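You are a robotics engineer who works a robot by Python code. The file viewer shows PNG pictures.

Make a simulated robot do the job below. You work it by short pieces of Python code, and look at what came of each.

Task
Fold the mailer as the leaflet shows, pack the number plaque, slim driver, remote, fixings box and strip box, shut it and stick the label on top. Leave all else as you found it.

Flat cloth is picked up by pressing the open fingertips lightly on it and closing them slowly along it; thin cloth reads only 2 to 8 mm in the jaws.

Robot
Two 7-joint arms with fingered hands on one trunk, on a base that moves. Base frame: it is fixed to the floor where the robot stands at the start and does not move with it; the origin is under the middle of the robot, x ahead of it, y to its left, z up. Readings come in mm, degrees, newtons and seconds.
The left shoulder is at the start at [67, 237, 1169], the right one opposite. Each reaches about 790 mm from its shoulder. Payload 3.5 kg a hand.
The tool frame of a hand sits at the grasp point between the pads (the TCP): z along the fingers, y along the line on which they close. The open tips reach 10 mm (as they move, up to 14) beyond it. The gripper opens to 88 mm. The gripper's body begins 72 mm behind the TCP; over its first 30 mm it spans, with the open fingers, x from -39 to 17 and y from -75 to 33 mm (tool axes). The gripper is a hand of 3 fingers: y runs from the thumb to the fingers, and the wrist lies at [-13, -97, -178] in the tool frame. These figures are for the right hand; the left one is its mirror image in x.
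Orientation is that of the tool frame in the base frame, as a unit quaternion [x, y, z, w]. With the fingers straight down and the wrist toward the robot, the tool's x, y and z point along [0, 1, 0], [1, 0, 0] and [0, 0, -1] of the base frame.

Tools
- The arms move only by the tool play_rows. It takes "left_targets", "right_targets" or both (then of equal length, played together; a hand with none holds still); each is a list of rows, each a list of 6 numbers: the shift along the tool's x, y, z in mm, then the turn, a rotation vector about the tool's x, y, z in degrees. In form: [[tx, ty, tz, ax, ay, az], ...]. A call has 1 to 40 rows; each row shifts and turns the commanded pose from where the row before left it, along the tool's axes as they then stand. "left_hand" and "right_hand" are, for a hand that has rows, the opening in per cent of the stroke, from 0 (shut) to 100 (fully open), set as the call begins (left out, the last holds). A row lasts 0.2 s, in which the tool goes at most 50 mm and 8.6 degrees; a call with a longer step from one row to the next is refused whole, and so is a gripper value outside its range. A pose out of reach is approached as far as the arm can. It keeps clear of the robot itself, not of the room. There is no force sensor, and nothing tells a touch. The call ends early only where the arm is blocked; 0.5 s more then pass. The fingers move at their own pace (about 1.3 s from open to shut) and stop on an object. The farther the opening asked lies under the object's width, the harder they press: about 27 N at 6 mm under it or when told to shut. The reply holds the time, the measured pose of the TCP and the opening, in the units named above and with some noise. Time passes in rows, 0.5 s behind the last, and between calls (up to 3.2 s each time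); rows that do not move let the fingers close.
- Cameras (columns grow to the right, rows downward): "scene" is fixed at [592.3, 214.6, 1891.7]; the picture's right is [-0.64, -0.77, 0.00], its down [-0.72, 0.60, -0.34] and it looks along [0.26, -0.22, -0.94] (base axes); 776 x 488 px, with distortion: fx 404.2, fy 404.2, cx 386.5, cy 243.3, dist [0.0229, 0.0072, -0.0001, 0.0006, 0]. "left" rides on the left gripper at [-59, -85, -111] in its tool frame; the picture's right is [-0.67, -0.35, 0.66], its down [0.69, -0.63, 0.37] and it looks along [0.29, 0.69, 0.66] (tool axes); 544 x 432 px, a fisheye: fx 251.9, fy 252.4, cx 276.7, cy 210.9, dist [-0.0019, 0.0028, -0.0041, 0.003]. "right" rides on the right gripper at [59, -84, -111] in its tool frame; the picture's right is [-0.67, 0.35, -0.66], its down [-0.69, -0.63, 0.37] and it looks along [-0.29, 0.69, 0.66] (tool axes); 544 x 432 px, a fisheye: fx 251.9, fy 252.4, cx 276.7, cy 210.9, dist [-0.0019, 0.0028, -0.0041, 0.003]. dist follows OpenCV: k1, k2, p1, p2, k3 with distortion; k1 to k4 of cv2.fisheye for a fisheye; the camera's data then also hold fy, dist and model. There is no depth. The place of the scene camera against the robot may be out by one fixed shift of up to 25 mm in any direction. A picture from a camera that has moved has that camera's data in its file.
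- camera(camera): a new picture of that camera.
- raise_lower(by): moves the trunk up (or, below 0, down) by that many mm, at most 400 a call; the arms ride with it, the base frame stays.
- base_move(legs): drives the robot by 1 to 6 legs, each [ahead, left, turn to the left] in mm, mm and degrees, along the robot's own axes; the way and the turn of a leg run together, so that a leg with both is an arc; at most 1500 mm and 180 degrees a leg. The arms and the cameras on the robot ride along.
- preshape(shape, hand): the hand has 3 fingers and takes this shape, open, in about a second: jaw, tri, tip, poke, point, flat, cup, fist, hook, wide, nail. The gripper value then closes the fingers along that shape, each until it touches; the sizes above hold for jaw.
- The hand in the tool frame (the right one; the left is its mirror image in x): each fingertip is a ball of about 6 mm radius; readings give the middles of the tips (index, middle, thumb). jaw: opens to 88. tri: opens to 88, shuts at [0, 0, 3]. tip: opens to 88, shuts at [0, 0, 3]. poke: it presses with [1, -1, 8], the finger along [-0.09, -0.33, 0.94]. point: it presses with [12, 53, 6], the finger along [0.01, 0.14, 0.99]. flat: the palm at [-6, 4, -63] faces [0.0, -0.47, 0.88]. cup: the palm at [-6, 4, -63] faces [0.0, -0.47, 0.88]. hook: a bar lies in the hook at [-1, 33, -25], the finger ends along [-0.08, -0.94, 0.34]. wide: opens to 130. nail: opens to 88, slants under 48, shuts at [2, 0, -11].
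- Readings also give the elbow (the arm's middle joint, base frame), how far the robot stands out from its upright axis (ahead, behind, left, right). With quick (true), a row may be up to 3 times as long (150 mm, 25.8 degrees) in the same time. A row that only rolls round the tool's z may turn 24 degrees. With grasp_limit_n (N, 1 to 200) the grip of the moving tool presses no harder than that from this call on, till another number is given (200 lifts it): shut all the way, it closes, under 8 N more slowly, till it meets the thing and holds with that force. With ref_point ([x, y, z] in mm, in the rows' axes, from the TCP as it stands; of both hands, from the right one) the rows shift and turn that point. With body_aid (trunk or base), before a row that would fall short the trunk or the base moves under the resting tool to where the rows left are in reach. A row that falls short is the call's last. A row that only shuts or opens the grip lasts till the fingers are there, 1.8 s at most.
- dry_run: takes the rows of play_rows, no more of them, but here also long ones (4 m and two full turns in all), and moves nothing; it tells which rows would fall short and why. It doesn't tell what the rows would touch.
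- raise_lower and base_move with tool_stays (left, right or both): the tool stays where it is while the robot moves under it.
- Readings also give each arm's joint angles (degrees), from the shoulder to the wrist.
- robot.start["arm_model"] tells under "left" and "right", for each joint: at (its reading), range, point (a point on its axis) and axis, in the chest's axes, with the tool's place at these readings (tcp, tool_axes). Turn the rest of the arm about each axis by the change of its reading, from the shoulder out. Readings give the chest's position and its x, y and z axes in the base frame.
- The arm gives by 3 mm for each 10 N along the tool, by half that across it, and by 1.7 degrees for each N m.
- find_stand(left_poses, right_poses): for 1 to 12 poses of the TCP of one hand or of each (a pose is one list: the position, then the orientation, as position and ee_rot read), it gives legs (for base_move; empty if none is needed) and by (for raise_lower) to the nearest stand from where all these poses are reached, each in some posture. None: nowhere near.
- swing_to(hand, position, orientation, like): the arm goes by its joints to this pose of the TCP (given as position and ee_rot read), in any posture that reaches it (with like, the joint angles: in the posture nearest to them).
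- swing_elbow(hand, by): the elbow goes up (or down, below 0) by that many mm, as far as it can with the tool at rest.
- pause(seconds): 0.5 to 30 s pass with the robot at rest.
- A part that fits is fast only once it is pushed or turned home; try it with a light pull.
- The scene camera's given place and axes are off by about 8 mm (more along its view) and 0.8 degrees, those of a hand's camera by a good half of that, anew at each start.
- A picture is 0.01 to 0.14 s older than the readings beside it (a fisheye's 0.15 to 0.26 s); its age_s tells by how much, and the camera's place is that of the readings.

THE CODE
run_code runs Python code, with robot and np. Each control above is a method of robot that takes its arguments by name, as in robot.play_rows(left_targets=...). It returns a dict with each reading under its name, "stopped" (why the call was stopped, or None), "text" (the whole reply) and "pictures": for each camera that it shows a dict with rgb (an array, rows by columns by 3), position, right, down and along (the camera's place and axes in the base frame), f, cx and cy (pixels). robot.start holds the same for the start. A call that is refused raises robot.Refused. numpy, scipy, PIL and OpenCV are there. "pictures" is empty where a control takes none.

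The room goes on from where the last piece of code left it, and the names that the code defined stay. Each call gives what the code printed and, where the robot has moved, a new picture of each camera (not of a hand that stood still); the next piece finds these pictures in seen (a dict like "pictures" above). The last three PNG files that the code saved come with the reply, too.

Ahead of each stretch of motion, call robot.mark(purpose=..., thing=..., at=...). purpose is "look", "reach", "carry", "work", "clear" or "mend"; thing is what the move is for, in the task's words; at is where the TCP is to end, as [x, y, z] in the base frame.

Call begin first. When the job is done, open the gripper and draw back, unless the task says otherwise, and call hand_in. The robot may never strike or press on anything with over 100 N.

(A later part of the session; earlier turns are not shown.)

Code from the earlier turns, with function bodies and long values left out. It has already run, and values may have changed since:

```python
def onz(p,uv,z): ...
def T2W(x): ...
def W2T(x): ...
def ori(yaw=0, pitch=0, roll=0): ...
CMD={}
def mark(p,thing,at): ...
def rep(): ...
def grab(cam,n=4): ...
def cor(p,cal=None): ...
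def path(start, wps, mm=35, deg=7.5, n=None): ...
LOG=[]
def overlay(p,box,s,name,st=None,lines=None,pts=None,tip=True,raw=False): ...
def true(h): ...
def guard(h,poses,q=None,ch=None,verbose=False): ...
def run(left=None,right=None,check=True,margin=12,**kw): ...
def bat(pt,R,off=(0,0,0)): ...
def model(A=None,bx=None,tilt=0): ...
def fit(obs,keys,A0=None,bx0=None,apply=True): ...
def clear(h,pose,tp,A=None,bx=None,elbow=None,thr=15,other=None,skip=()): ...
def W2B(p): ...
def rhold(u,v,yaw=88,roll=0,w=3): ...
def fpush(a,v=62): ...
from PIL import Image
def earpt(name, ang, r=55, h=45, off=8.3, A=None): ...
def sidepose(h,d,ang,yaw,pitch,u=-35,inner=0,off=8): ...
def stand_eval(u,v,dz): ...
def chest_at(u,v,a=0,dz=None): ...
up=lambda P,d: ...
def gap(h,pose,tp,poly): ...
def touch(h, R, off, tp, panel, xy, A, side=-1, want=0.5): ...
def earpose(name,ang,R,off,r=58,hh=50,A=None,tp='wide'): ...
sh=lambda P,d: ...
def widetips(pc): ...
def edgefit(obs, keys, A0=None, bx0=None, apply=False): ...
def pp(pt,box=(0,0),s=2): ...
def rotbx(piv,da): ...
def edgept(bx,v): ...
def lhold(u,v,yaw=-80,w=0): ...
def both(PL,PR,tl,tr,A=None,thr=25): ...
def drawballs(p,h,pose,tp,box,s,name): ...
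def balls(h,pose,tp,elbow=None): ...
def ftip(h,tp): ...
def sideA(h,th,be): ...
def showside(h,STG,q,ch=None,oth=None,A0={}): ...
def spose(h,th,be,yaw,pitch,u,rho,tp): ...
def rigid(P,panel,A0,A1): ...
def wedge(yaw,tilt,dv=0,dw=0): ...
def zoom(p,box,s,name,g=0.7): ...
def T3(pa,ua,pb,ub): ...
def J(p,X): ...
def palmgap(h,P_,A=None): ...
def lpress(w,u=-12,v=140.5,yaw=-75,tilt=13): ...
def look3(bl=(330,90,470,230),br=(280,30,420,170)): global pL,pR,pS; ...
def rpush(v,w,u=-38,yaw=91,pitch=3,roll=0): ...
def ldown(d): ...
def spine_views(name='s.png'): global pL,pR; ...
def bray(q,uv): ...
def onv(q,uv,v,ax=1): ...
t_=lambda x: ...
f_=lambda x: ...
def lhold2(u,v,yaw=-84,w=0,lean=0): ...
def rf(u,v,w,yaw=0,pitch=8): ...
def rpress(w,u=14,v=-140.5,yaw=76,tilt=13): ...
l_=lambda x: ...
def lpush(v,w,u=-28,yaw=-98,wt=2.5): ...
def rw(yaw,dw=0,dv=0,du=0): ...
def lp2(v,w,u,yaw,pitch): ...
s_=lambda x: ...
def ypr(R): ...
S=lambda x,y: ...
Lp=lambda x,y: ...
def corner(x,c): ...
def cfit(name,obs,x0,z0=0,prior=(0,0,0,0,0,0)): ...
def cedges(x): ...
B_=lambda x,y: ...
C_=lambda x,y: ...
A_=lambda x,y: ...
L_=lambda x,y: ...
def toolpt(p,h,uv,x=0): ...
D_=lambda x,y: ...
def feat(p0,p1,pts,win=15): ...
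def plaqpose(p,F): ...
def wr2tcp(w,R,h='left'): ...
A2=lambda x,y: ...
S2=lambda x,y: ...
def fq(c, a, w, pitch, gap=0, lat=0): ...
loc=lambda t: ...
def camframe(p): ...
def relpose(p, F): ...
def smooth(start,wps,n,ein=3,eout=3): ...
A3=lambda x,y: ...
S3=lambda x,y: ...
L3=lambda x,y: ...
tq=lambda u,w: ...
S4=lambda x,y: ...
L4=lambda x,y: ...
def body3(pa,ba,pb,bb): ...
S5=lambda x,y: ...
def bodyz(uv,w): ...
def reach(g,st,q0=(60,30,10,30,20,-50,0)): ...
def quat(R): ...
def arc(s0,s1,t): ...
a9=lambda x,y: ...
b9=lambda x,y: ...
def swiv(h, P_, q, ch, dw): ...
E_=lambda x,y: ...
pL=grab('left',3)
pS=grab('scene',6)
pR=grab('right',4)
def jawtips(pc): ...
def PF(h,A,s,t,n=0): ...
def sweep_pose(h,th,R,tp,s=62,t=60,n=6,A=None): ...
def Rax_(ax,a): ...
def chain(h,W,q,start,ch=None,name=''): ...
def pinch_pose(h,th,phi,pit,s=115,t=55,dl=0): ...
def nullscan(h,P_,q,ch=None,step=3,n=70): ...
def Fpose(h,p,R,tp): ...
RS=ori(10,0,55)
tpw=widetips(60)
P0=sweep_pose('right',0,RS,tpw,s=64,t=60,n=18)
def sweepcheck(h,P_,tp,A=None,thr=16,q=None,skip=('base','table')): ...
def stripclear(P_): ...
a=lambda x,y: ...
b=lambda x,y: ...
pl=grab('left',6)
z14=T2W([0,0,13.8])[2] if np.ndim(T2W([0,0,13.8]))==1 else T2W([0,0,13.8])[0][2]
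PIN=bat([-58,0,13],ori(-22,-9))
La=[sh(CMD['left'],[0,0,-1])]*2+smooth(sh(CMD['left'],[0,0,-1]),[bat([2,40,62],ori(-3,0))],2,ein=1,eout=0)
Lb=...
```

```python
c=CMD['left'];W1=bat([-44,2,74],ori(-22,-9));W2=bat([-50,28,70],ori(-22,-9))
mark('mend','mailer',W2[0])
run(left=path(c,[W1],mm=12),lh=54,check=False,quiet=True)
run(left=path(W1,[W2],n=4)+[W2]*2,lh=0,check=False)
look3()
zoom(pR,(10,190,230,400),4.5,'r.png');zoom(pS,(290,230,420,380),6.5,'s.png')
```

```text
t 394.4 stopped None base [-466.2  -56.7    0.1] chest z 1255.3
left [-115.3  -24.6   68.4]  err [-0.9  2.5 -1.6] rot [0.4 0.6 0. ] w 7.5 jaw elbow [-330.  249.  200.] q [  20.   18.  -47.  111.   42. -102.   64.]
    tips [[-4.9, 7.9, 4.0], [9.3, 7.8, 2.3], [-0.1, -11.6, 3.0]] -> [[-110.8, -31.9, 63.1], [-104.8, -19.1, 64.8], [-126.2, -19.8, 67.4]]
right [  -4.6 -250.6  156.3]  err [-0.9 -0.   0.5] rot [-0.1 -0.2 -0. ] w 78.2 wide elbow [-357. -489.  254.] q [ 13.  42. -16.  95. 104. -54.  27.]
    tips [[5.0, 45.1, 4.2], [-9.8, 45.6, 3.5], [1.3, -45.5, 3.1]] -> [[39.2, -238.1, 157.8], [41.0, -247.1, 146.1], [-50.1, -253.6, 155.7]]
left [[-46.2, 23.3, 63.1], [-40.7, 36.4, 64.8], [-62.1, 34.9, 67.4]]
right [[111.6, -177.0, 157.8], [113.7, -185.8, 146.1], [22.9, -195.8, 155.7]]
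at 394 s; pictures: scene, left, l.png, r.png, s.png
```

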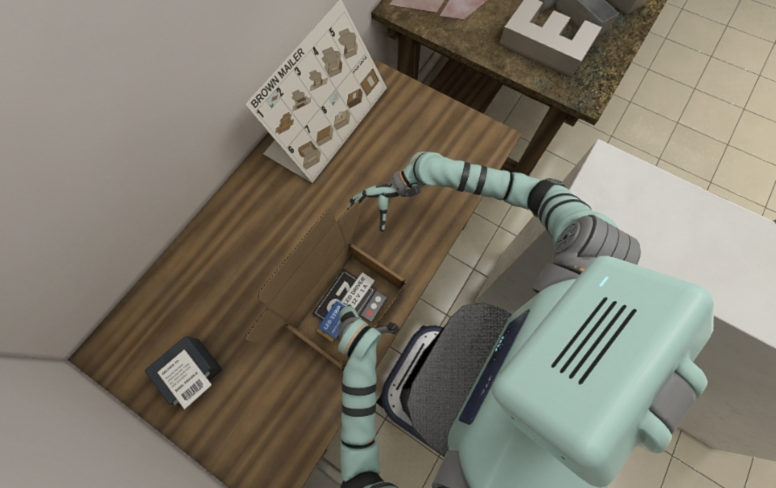

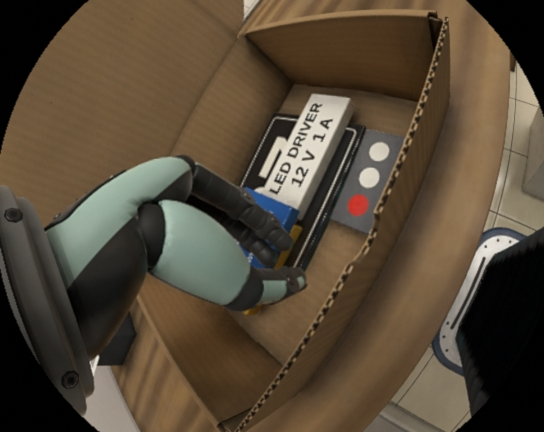

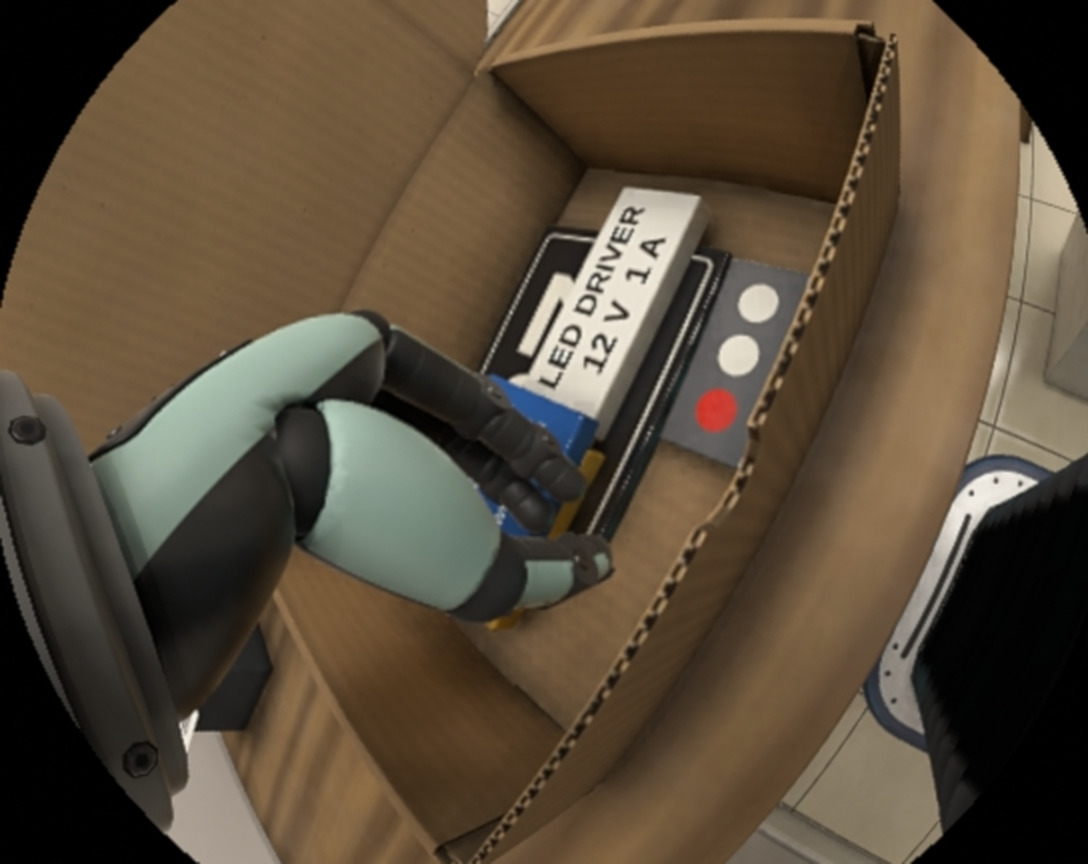

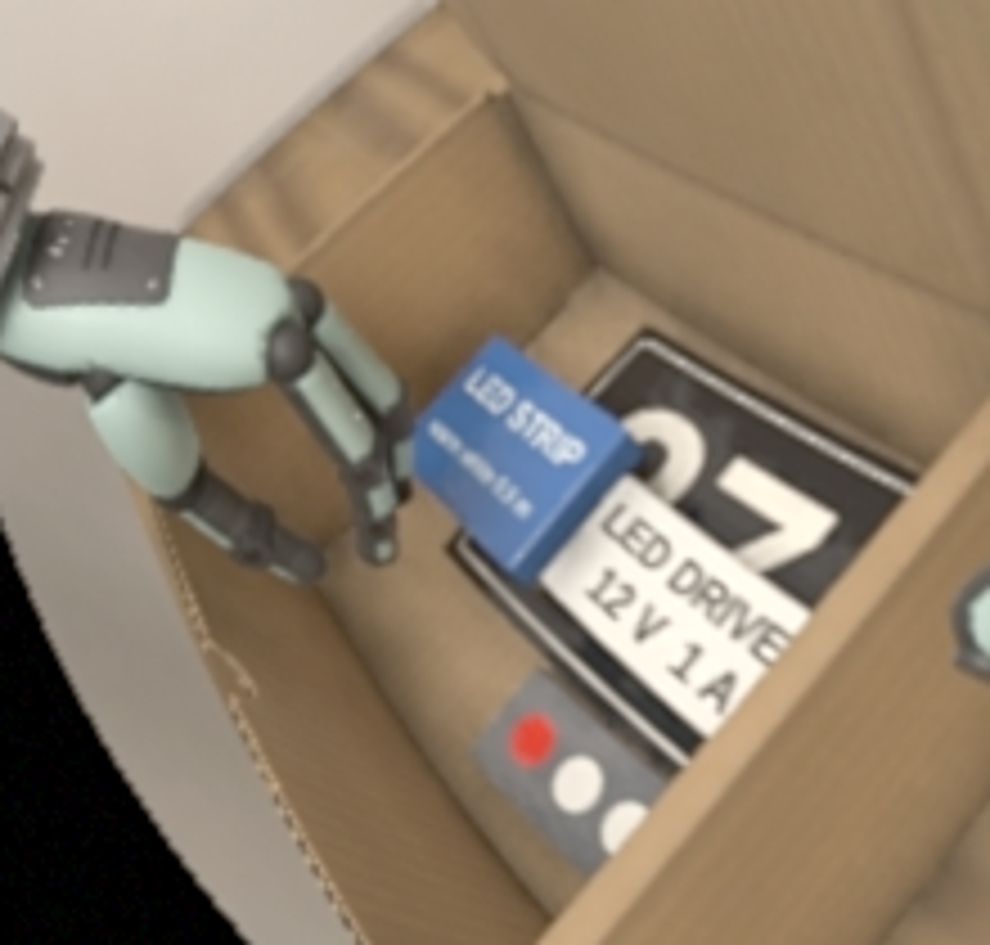

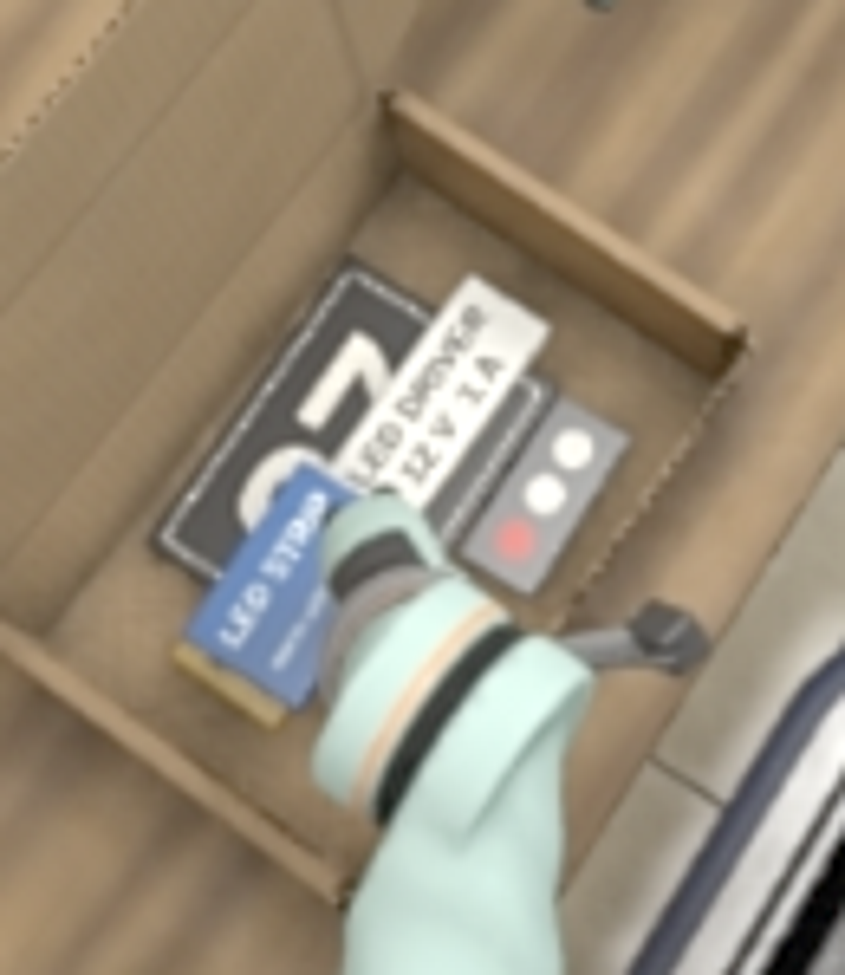

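```python
r=robot.camera(camera='left');print({k:v for k,v in r.items() if k not in('pictures','text')})
pl=grab('left',6);Image.fromarray(pl['rgb']).resize((1088,864),Image.LANCZOS).save('l.png')
zz=lambda w:np.ravel(T2W([0,0,w]))[2]
for xy in((461,553),(531,598),(628,438),(561,395)):
    print(W2B(np.ravel(W2T(onz(cor(pS),[pp(xy,(290,230),6.5)],zz(12))))).round(1))
for xy in((662,438),(733,258)):
    print(W2B(np.ravel(W2T(onz(cor(pl),[Lp(*xy)],zz(12))))).round(1))
print(W2B(true('left')[0]))
```

```text
{'stopped': None, 'taken': ''}
[-37.1  -3.8  12. ]
[-71.7  -5.2  12. ]
[-66.6 -82.8  12. ]
[-32.8 -81.9  12. ]
[-37.5  -3.2  12. ]
[-32.1 -81.7  12. ]
[-50.10227564  29.18920327  68.08714599]
at 394 s; pictures: l.png
```

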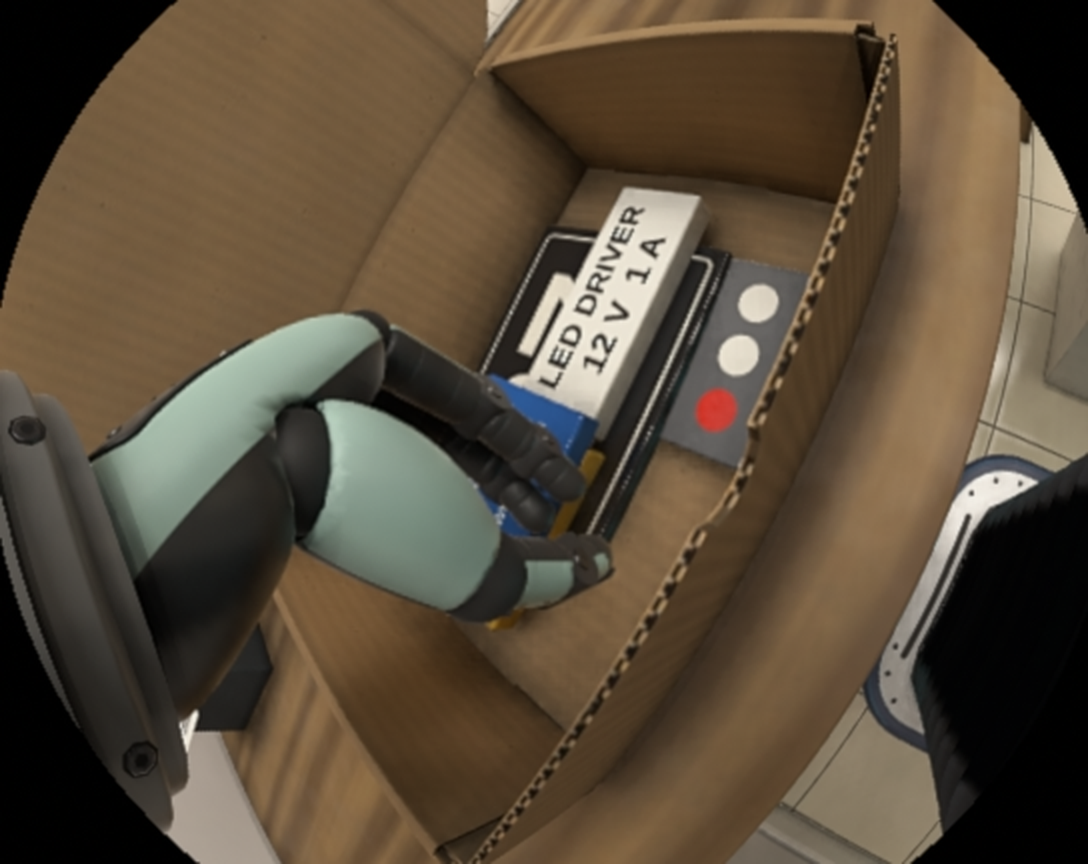

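```python
PIN=bat([-56,21,13],ori(-22,-9))
print(clear('left',PIN,jawtips(8),thr=20,skip=('base','table')))
mark('reach','mailer',sh(PIN,[0,0,-9])[0])
run(left=[bat([-54,24,54],ori(-22,-9)),bat([-56,21,35],ori(-22,-9)),sh(PIN,[0,0,7]),PIN,sh(PIN,[0,0,-5]),sh(PIN,[0,0,-10])],check=False)
print('true',W2B(true('left')[0]).round(1),'cmd',W2B(CMD['left'][0]).round(1))
look3()
```

```text
{'thumb/front': 9, 'thumbbase/front': 13}
t 396.0 stopped None base [-466.2  -56.6    0.1] chest z 1255.3
left [-121.3  -33.3   12.3]  err [-0.6  0.5  9.3] rot [0.2 0.3 0.1] w 0.1 jaw elbow [-337.  247.  198.] q [ 18.  17. -52. 101.  33. -88.  61.]
    tips [[-4.6, -3.1, 2.1], [10.2, -0.3, 1.8], [1.7, 1.3, 0.8]] -> [[-126.3, -36.1, 10.7], [-117.7, -23.8, 10.6], [-119.5, -32.2, 11.3]]
right [  -5.9 -248.9  156.9]  err [-2.2  1.7  1.1] rot [-0.1 -0.4 -0.1] w 78.2 wide elbow [-357. -489.  254.] q [ 14.  42. -16.  94. 104. -54.  26.]
    tips [[5.0, 45.1, 4.2], [-9.8, 45.6, 3.5], [1.3, -45.5, 3.1]] -> [[37.9, -236.5, 158.6], [39.6, -245.4, 146.8], [-51.4, -251.8, 156.1]]
true [-58.   24.   10.7] cmd [-56.  21.   3.]
left [[-61.5, 18.5, 10.7], [-53.4, 31.2, 10.6], [-55.0, 22.7, 11.3]]
right [[110.2, -175.4, 158.6], [112.3, -184.2, 146.8], [21.5, -194.1, 156.1]]
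at 396 s; pictures: scene, left, s.png, l.png, r.png
```

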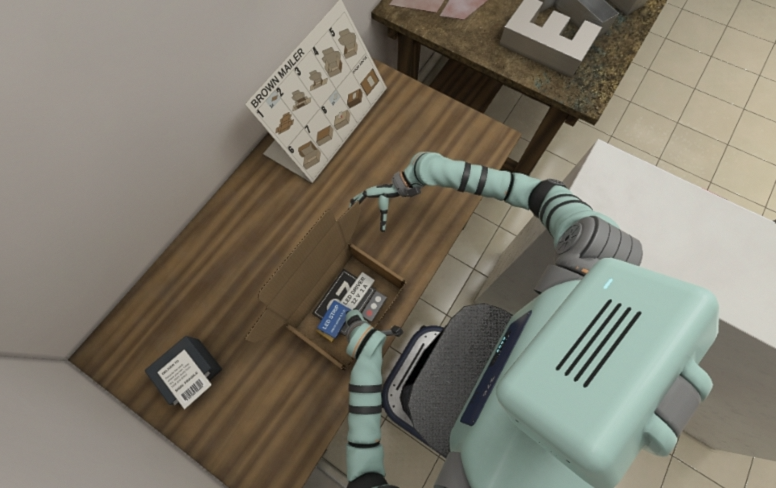

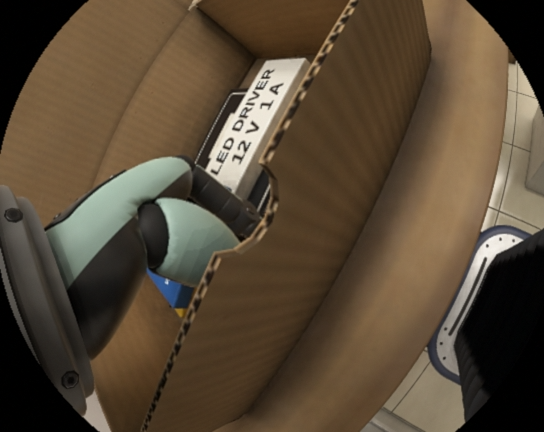

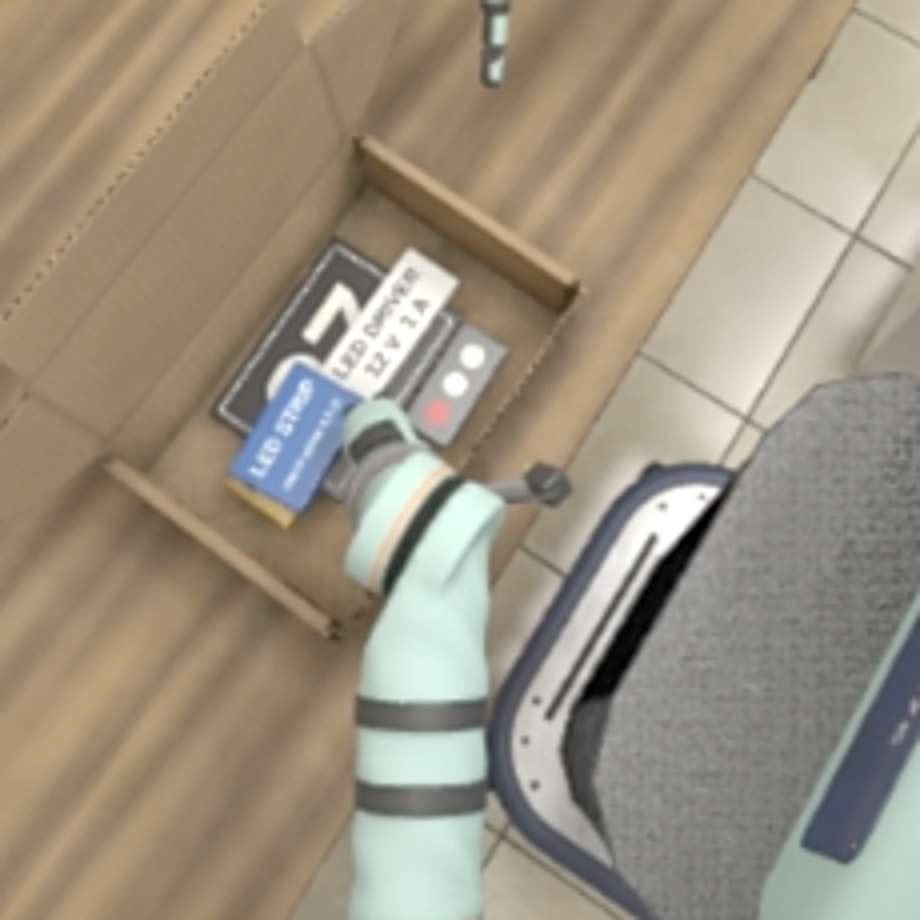

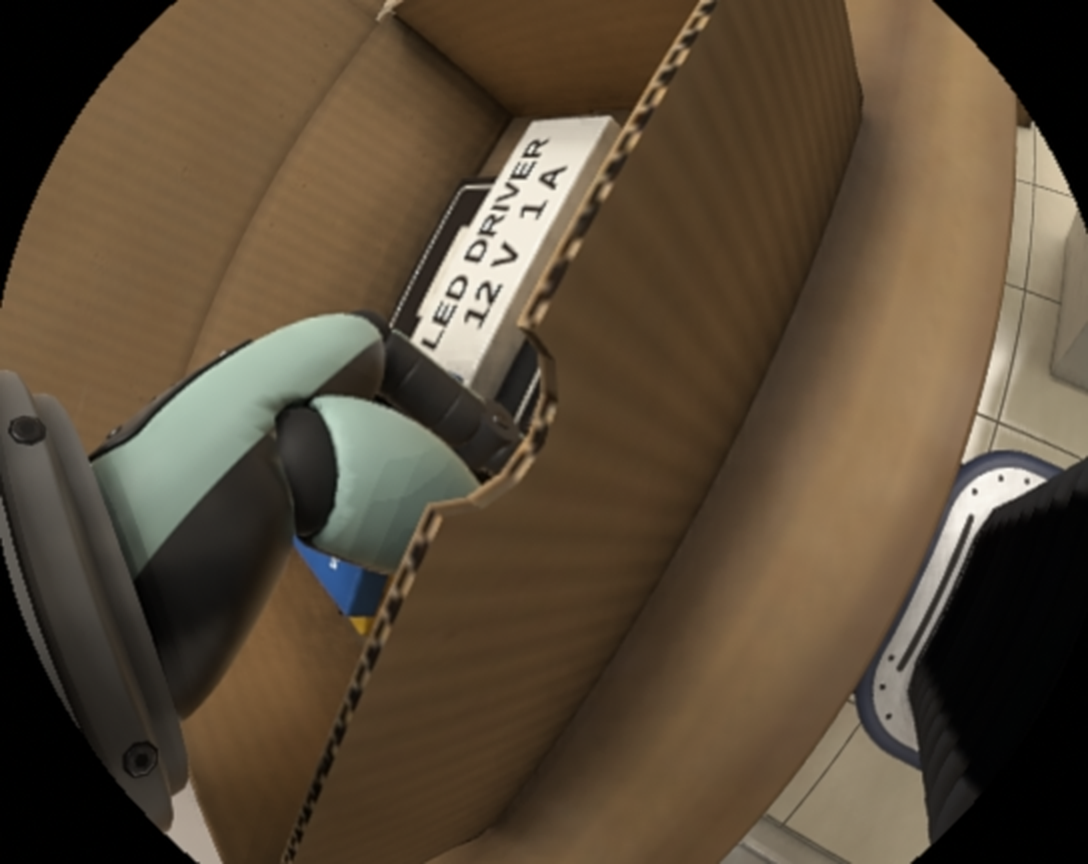

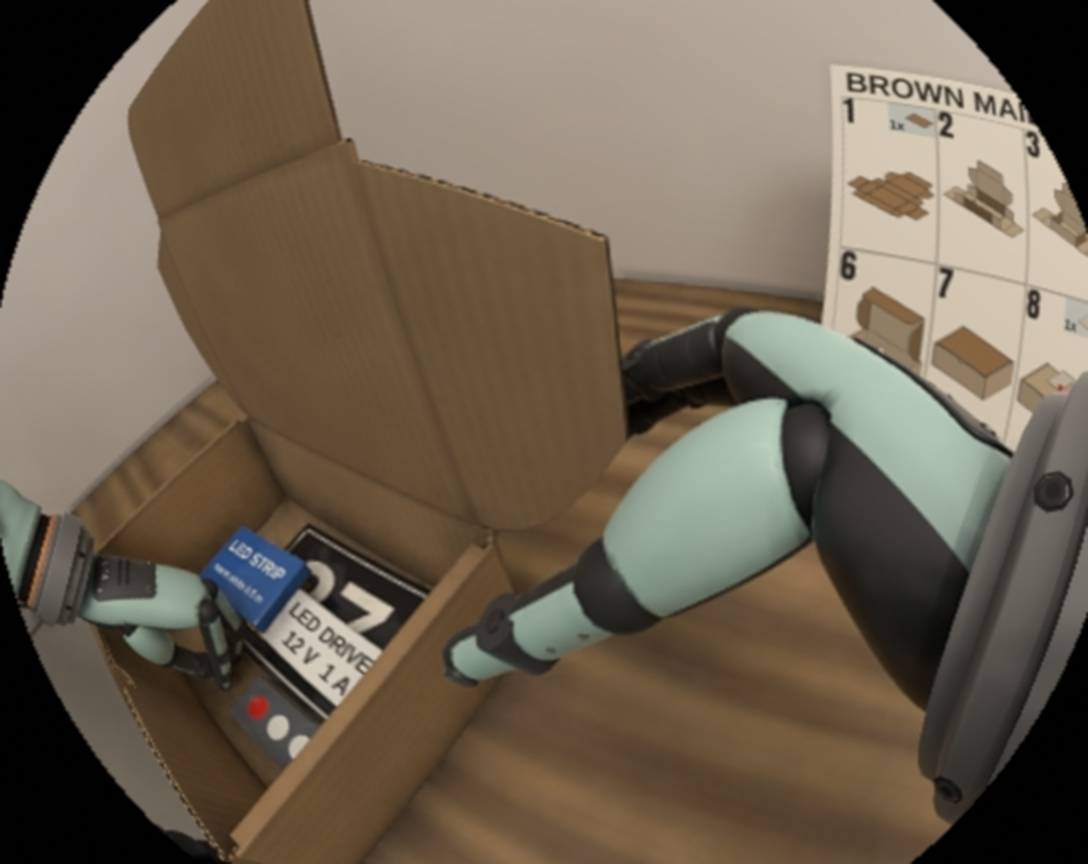

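```python
CMD['right']=P0
SW=lambda th,h='right':sweep_pose(h,th,RS if h=='right' else RSL,tpw,s=67,t=60,n=6)
Rr=[SW(t) for t in(0,7,15,24,33,42,50)]
guard('right',Rr+[SW(t) for t in(60,75,95)])
mark('work','mailer lid flap',Rr[-1][0])
run(right=Rr,check=False)
look3()
```

```text
right clear {'block': 20, 'wall': 726, 'table': 230, 'lim': 30} e 0.001 end q [  4.  40. -20. 113.  85. -48.  41.] elbow [-413. -485.  241.] wrist [-157. -354.  252.]
t 397.7 stopped None base [-466.1  -56.7    0.1] chest z 1255.0
left [-121.2  -33.4   12.2]  err [-0.5  0.5  9.2] rot [0.2 0.3 0.1] w 0.1 jaw elbow [-337.  247.  198.] q [ 18.  17. -52. 101.  33. -88.  61.]
    tips [[-4.5, -2.9, 1.1], [10.2, -0.3, 1.8], [1.7, 1.3, 0.8]] -> [[-125.8, -36.2, 11.5], [-117.6, -23.8, 10.5], [-119.5, -32.3, 11.2]]
right [ -65.8 -232.7  161.5]  err [-1.7 -0.8  1.4] rot [-0.1  0.1 -0.1] w 78.7 wide elbow [-408. -502.  258.] q [  4.  45. -16. 109.  96. -49.  33.]
    tips [[5.3, 45.9, 2.9], [-9.8, 45.6, 3.5], [1.3, -45.5, 3.1]] -> [[-21.1, -221.2, 164.0], [-20.3, -229.3, 151.3], [-111.4, -235.6, 160.9]]
left [[-61.1, 18.4, 11.5], [-53.3, 31.2, 10.5], [-54.9, 22.6, 11.2]]
right [[50.7, -162.4, 164.0], [51.8, -170.5, 151.3], [-39.0, -180.2, 160.9]]
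at 398 s; pictures: scene, right, s.png, l.png, r.png
```

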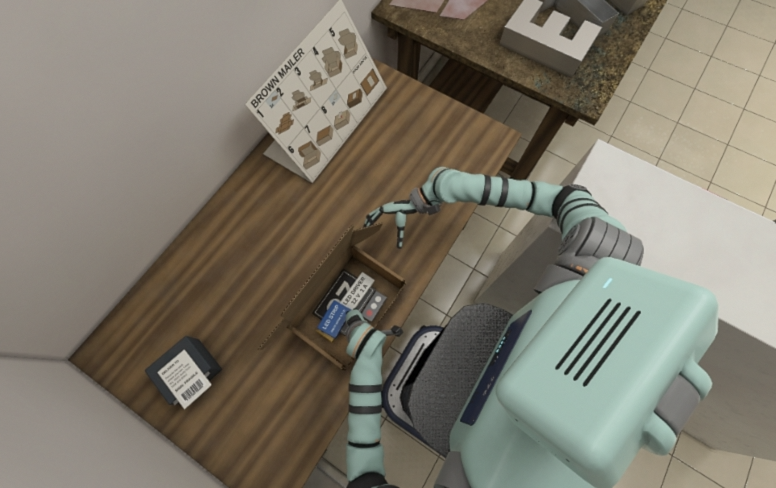

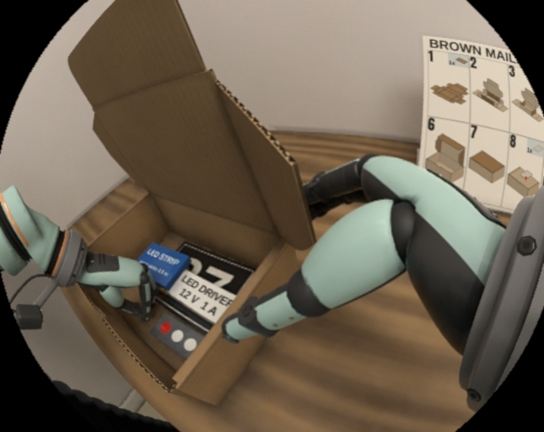

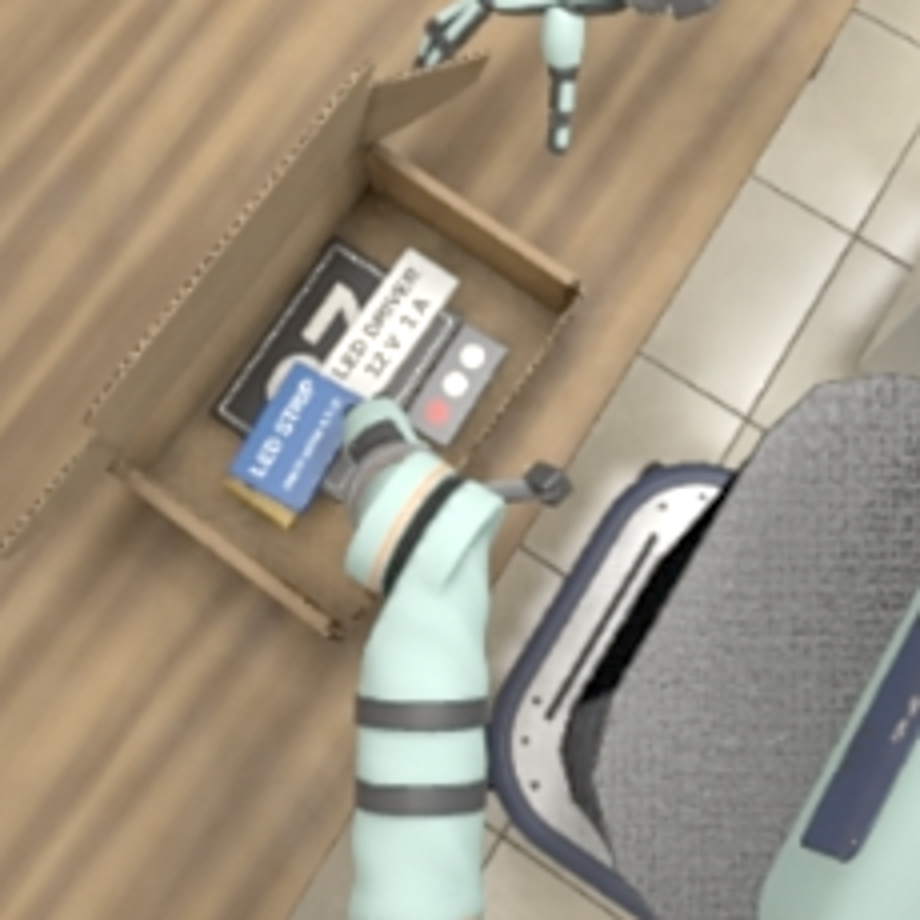

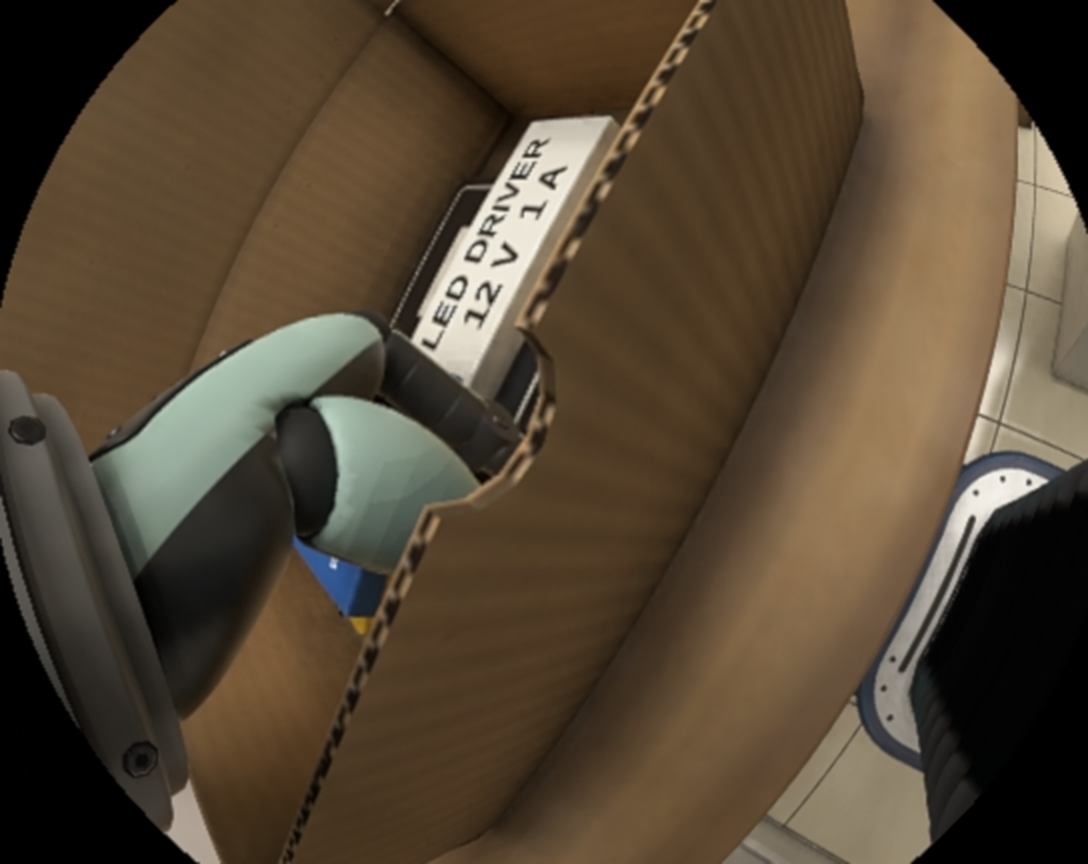

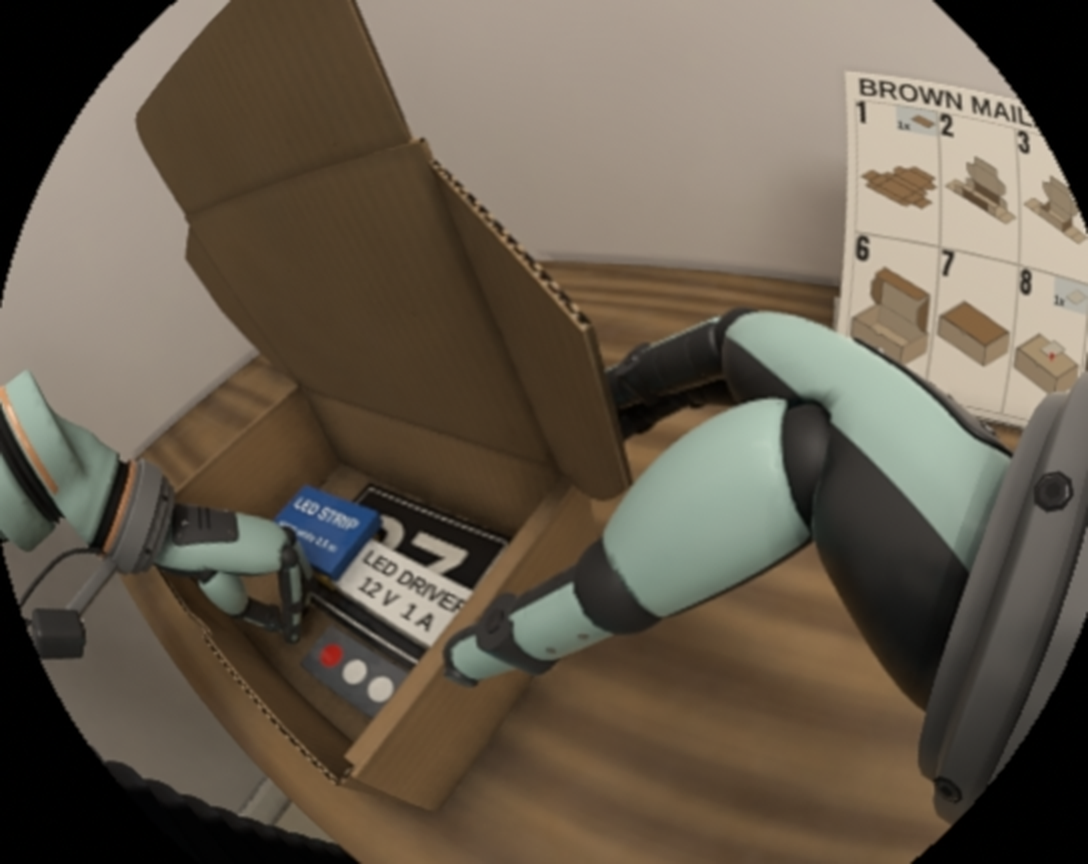

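```python
S4=lambda x,y:pp((x,y),(260,210),4)
obs=[(pR,'lid',(343.5,-122),Lp(423,143)),(pR,'lid',(343.5,122),Lp(188,217)),(pR,'lr',(310,-200.5),Lp(584,323)),(pR,'lr',(250,-200.5),Lp(627,479)),(pR,'lid',(174.5,-122),Lp(557,468)),(pS,'lr',(310,-200.5),S4(486,59)),(pS,'ll',(310,200.5),S4(4,555))]
fit(obs,['back','lid','lr','ll'])
M=model()
overlay(pR,(0,0,544,432),2,'r.png',lines=[M[k] for k in('lid','lr','ll','tuck','front','orr','ol','ir','il')])
overlay(pS,(240,190,470,420),4,'s.png',lines=[M[k] for k in('lid','lr','ll','tuck','front','orr','ol')])
```

```text
{'back': 90.5, 'lid': 10.3, 'lr': 30.9, 'll': -0.8} res [-1.1 -1.  -2.9  1.  -0.5 -0.9 -0.3 -0.3  1.2 -1.1  0.1 -1.9 -1.   3.3]
at 398 s; pictures: r.png, s.png
```

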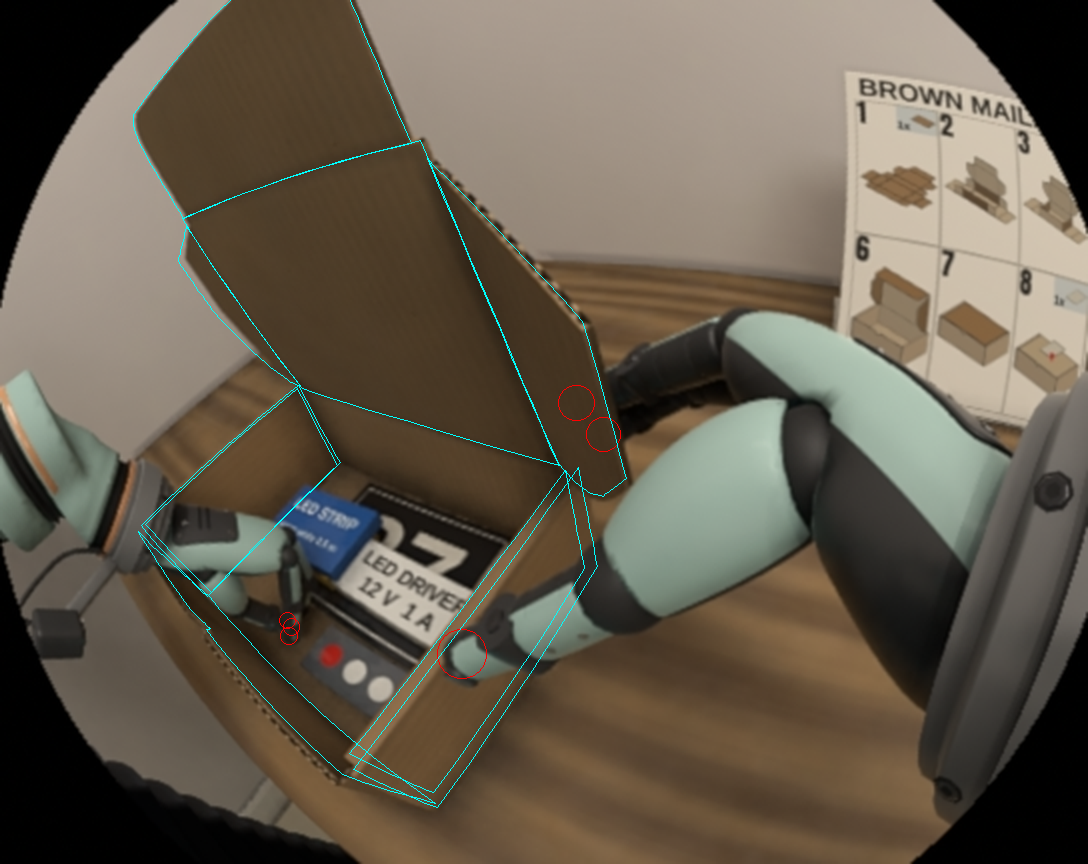

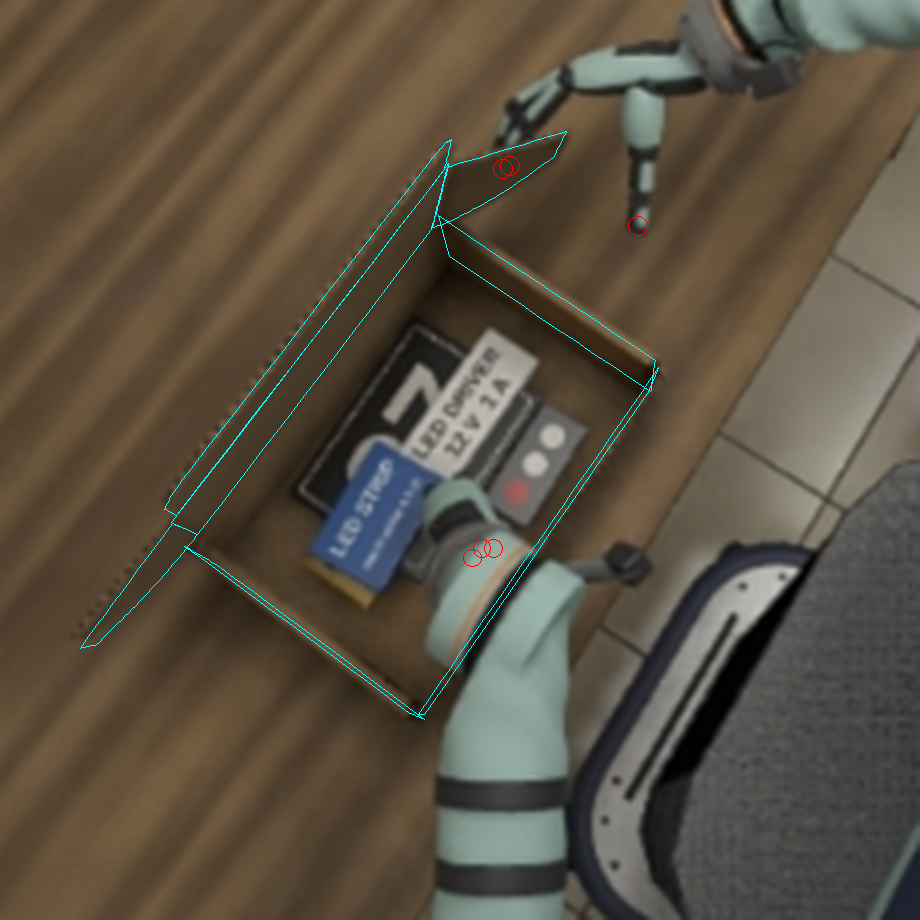

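```python
Rr=smooth(CMD['right'],[Fpose('right',[44,-153,157],RS,tpw),Fpose('right',[39,-140,157],RS,tpw),Fpose('right',[38,-128,157],RS,tpw)],6,ein=1,eout=1)
guard('right',Rr)
mark('work','mailer lid flap',Rr[-1][0])
run(right=Rr,check=False)
look3()
```

```text
max step 8 mm 0.0 deg
right clear {'block': 22, 'wall': 730, 'table': 241, 'lim': 32} e 0.001 end q [  5.  41. -20. 112.  86. -48.  40.] elbow [-409. -487.  242.] wrist [-152. -358.  251.]
t 399.3 stopped None base [-466.2  -56.7    0.1] chest z 1255.0
left [-121.2  -33.4   12.2]  err [-0.5  0.5  9.2] rot [0.3 0.4 0. ] w 0.1 jaw elbow [-337.  247.  198.] q [ 18.  17. -52. 101.  33. -88.  61.]
    tips [[-4.5, -2.9, 1.1], [10.2, -0.3, 1.8], [1.7, 1.3, 0.8]] -> [[-125.8, -36.2, 11.6], [-117.6, -23.8, 10.5], [-119.5, -32.3, 11.2]]
right [ -78.2 -195.9  161.4]  err [-1.5 -2.8  1.5] rot [-0.1  0.2 -0.2] w 77.4 wide elbow [-408. -489.  246.] q [  4.  42. -20. 114.  86. -48.  42.]
    tips [[5.5, 44.7, 3.0], [-9.8, 45.6, 3.5], [1.3, -45.5, 3.1]] -> [[-34.7, -184.4, 164.0], [-32.7, -192.6, 151.2], [-123.8, -198.7, 160.8]]
left [[-61.1, 18.5, 11.6], [-53.3, 31.2, 10.5], [-54.9, 22.6, 11.2]]
right [[35.7, -126.1, 164.0], [38.0, -134.2, 151.2], [-52.8, -143.8, 160.8]]
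at 399 s; pictures: scene, right, s.png, l.png, r.png
```

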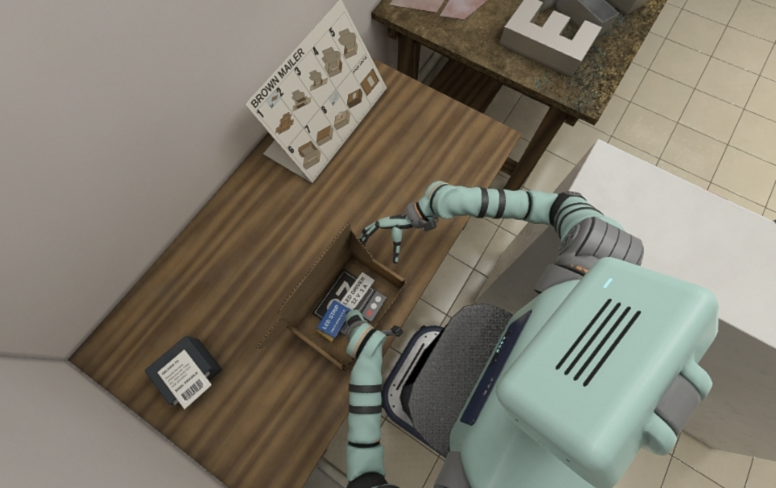

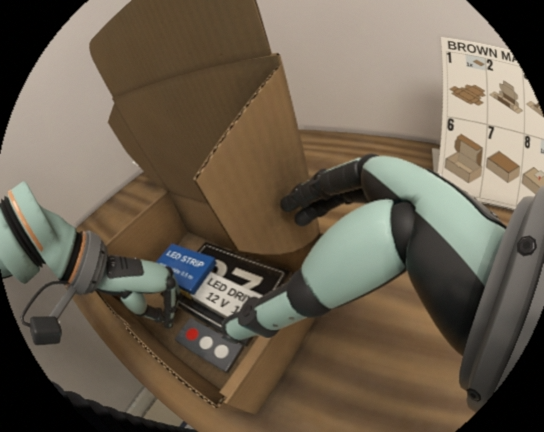

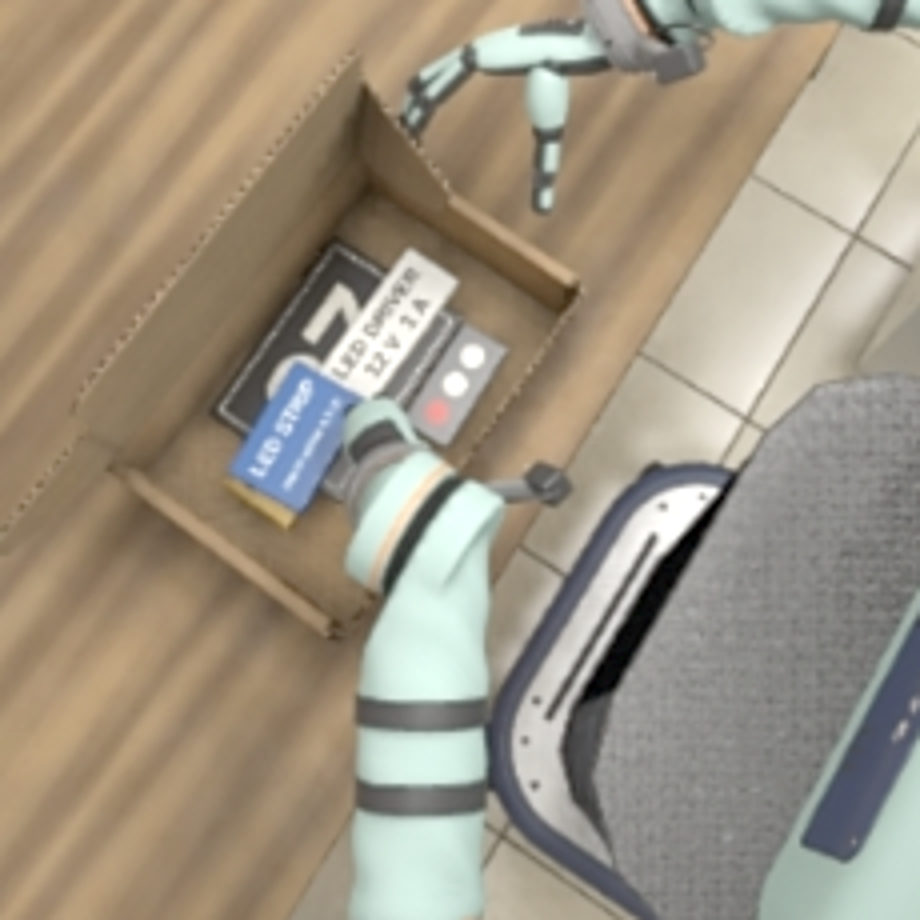

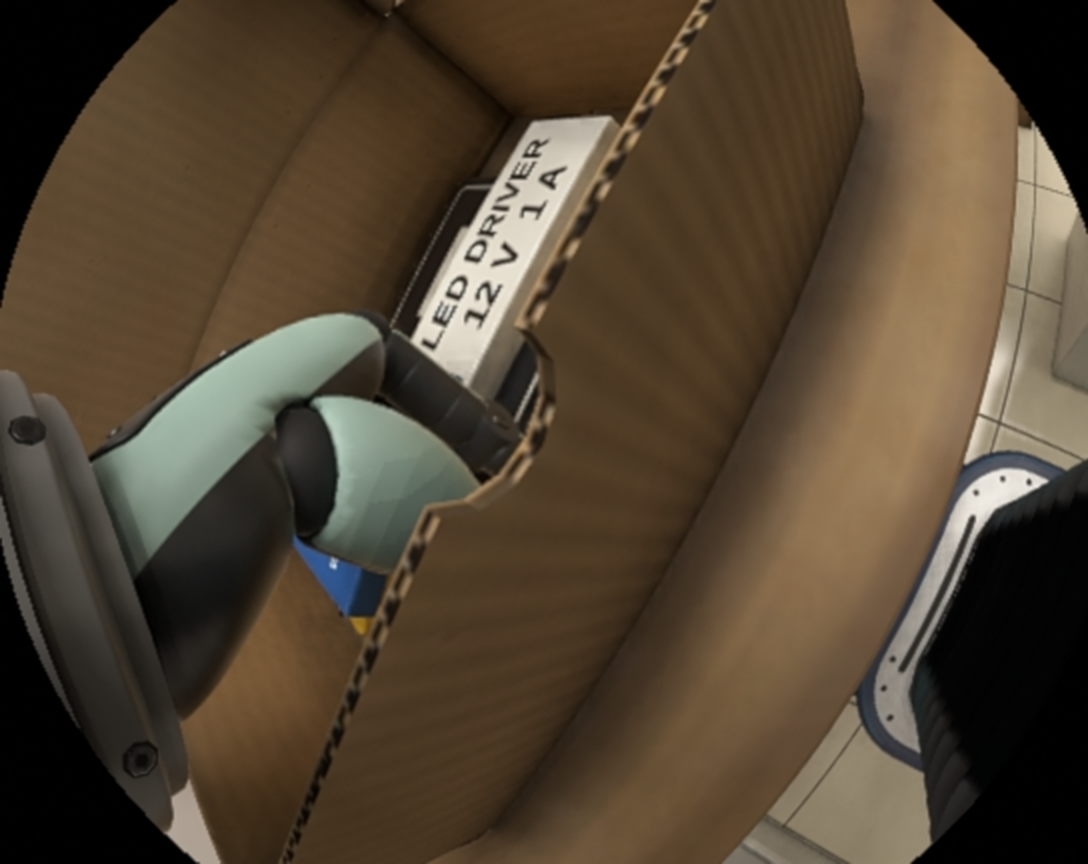

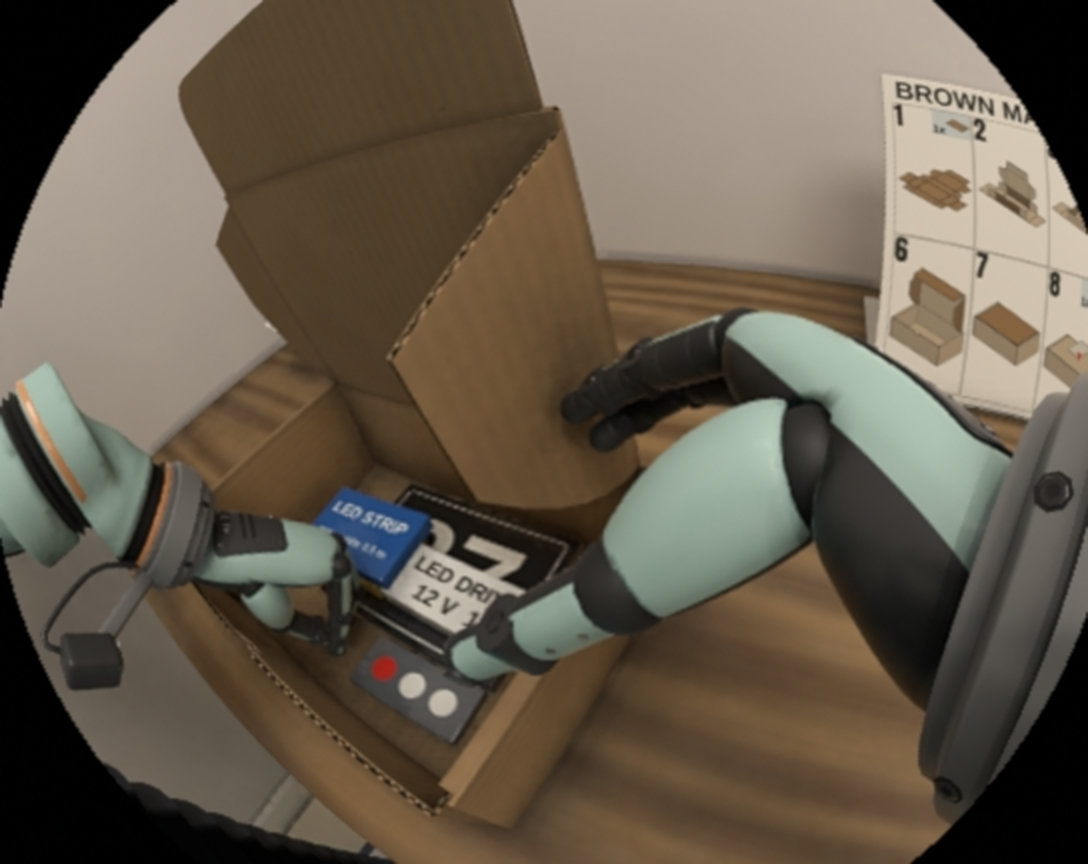

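```python
obs=[(pR,'lid',(343.5,-122),Lp(556,110)),(pR,'lid',(343.5,122),Lp(227,193)),(pR,'lr',(310,-200.5),Lp(390,355)),(pR,'lr',(250,-200.5),Lp(476,502)),(pS,'lr',(310,-200.5),S4(449,198))]
fit(obs,['back','lid','lr'])
M=model()
overlay(pR,(0,0,544,432),2,'r.png',lines=[M[k] for k in('lid','lr','ll','tuck','front','orr','ol','ir','il')])
```

```text
{'back': 93.2, 'lid': 4.7, 'lr': 98.8} res [-1.4  0.1 -2.4  2.8  0.5 -0.4 -0.3 -1.6  1.5 -2.3]
at 399 s; pictures: r.png
```

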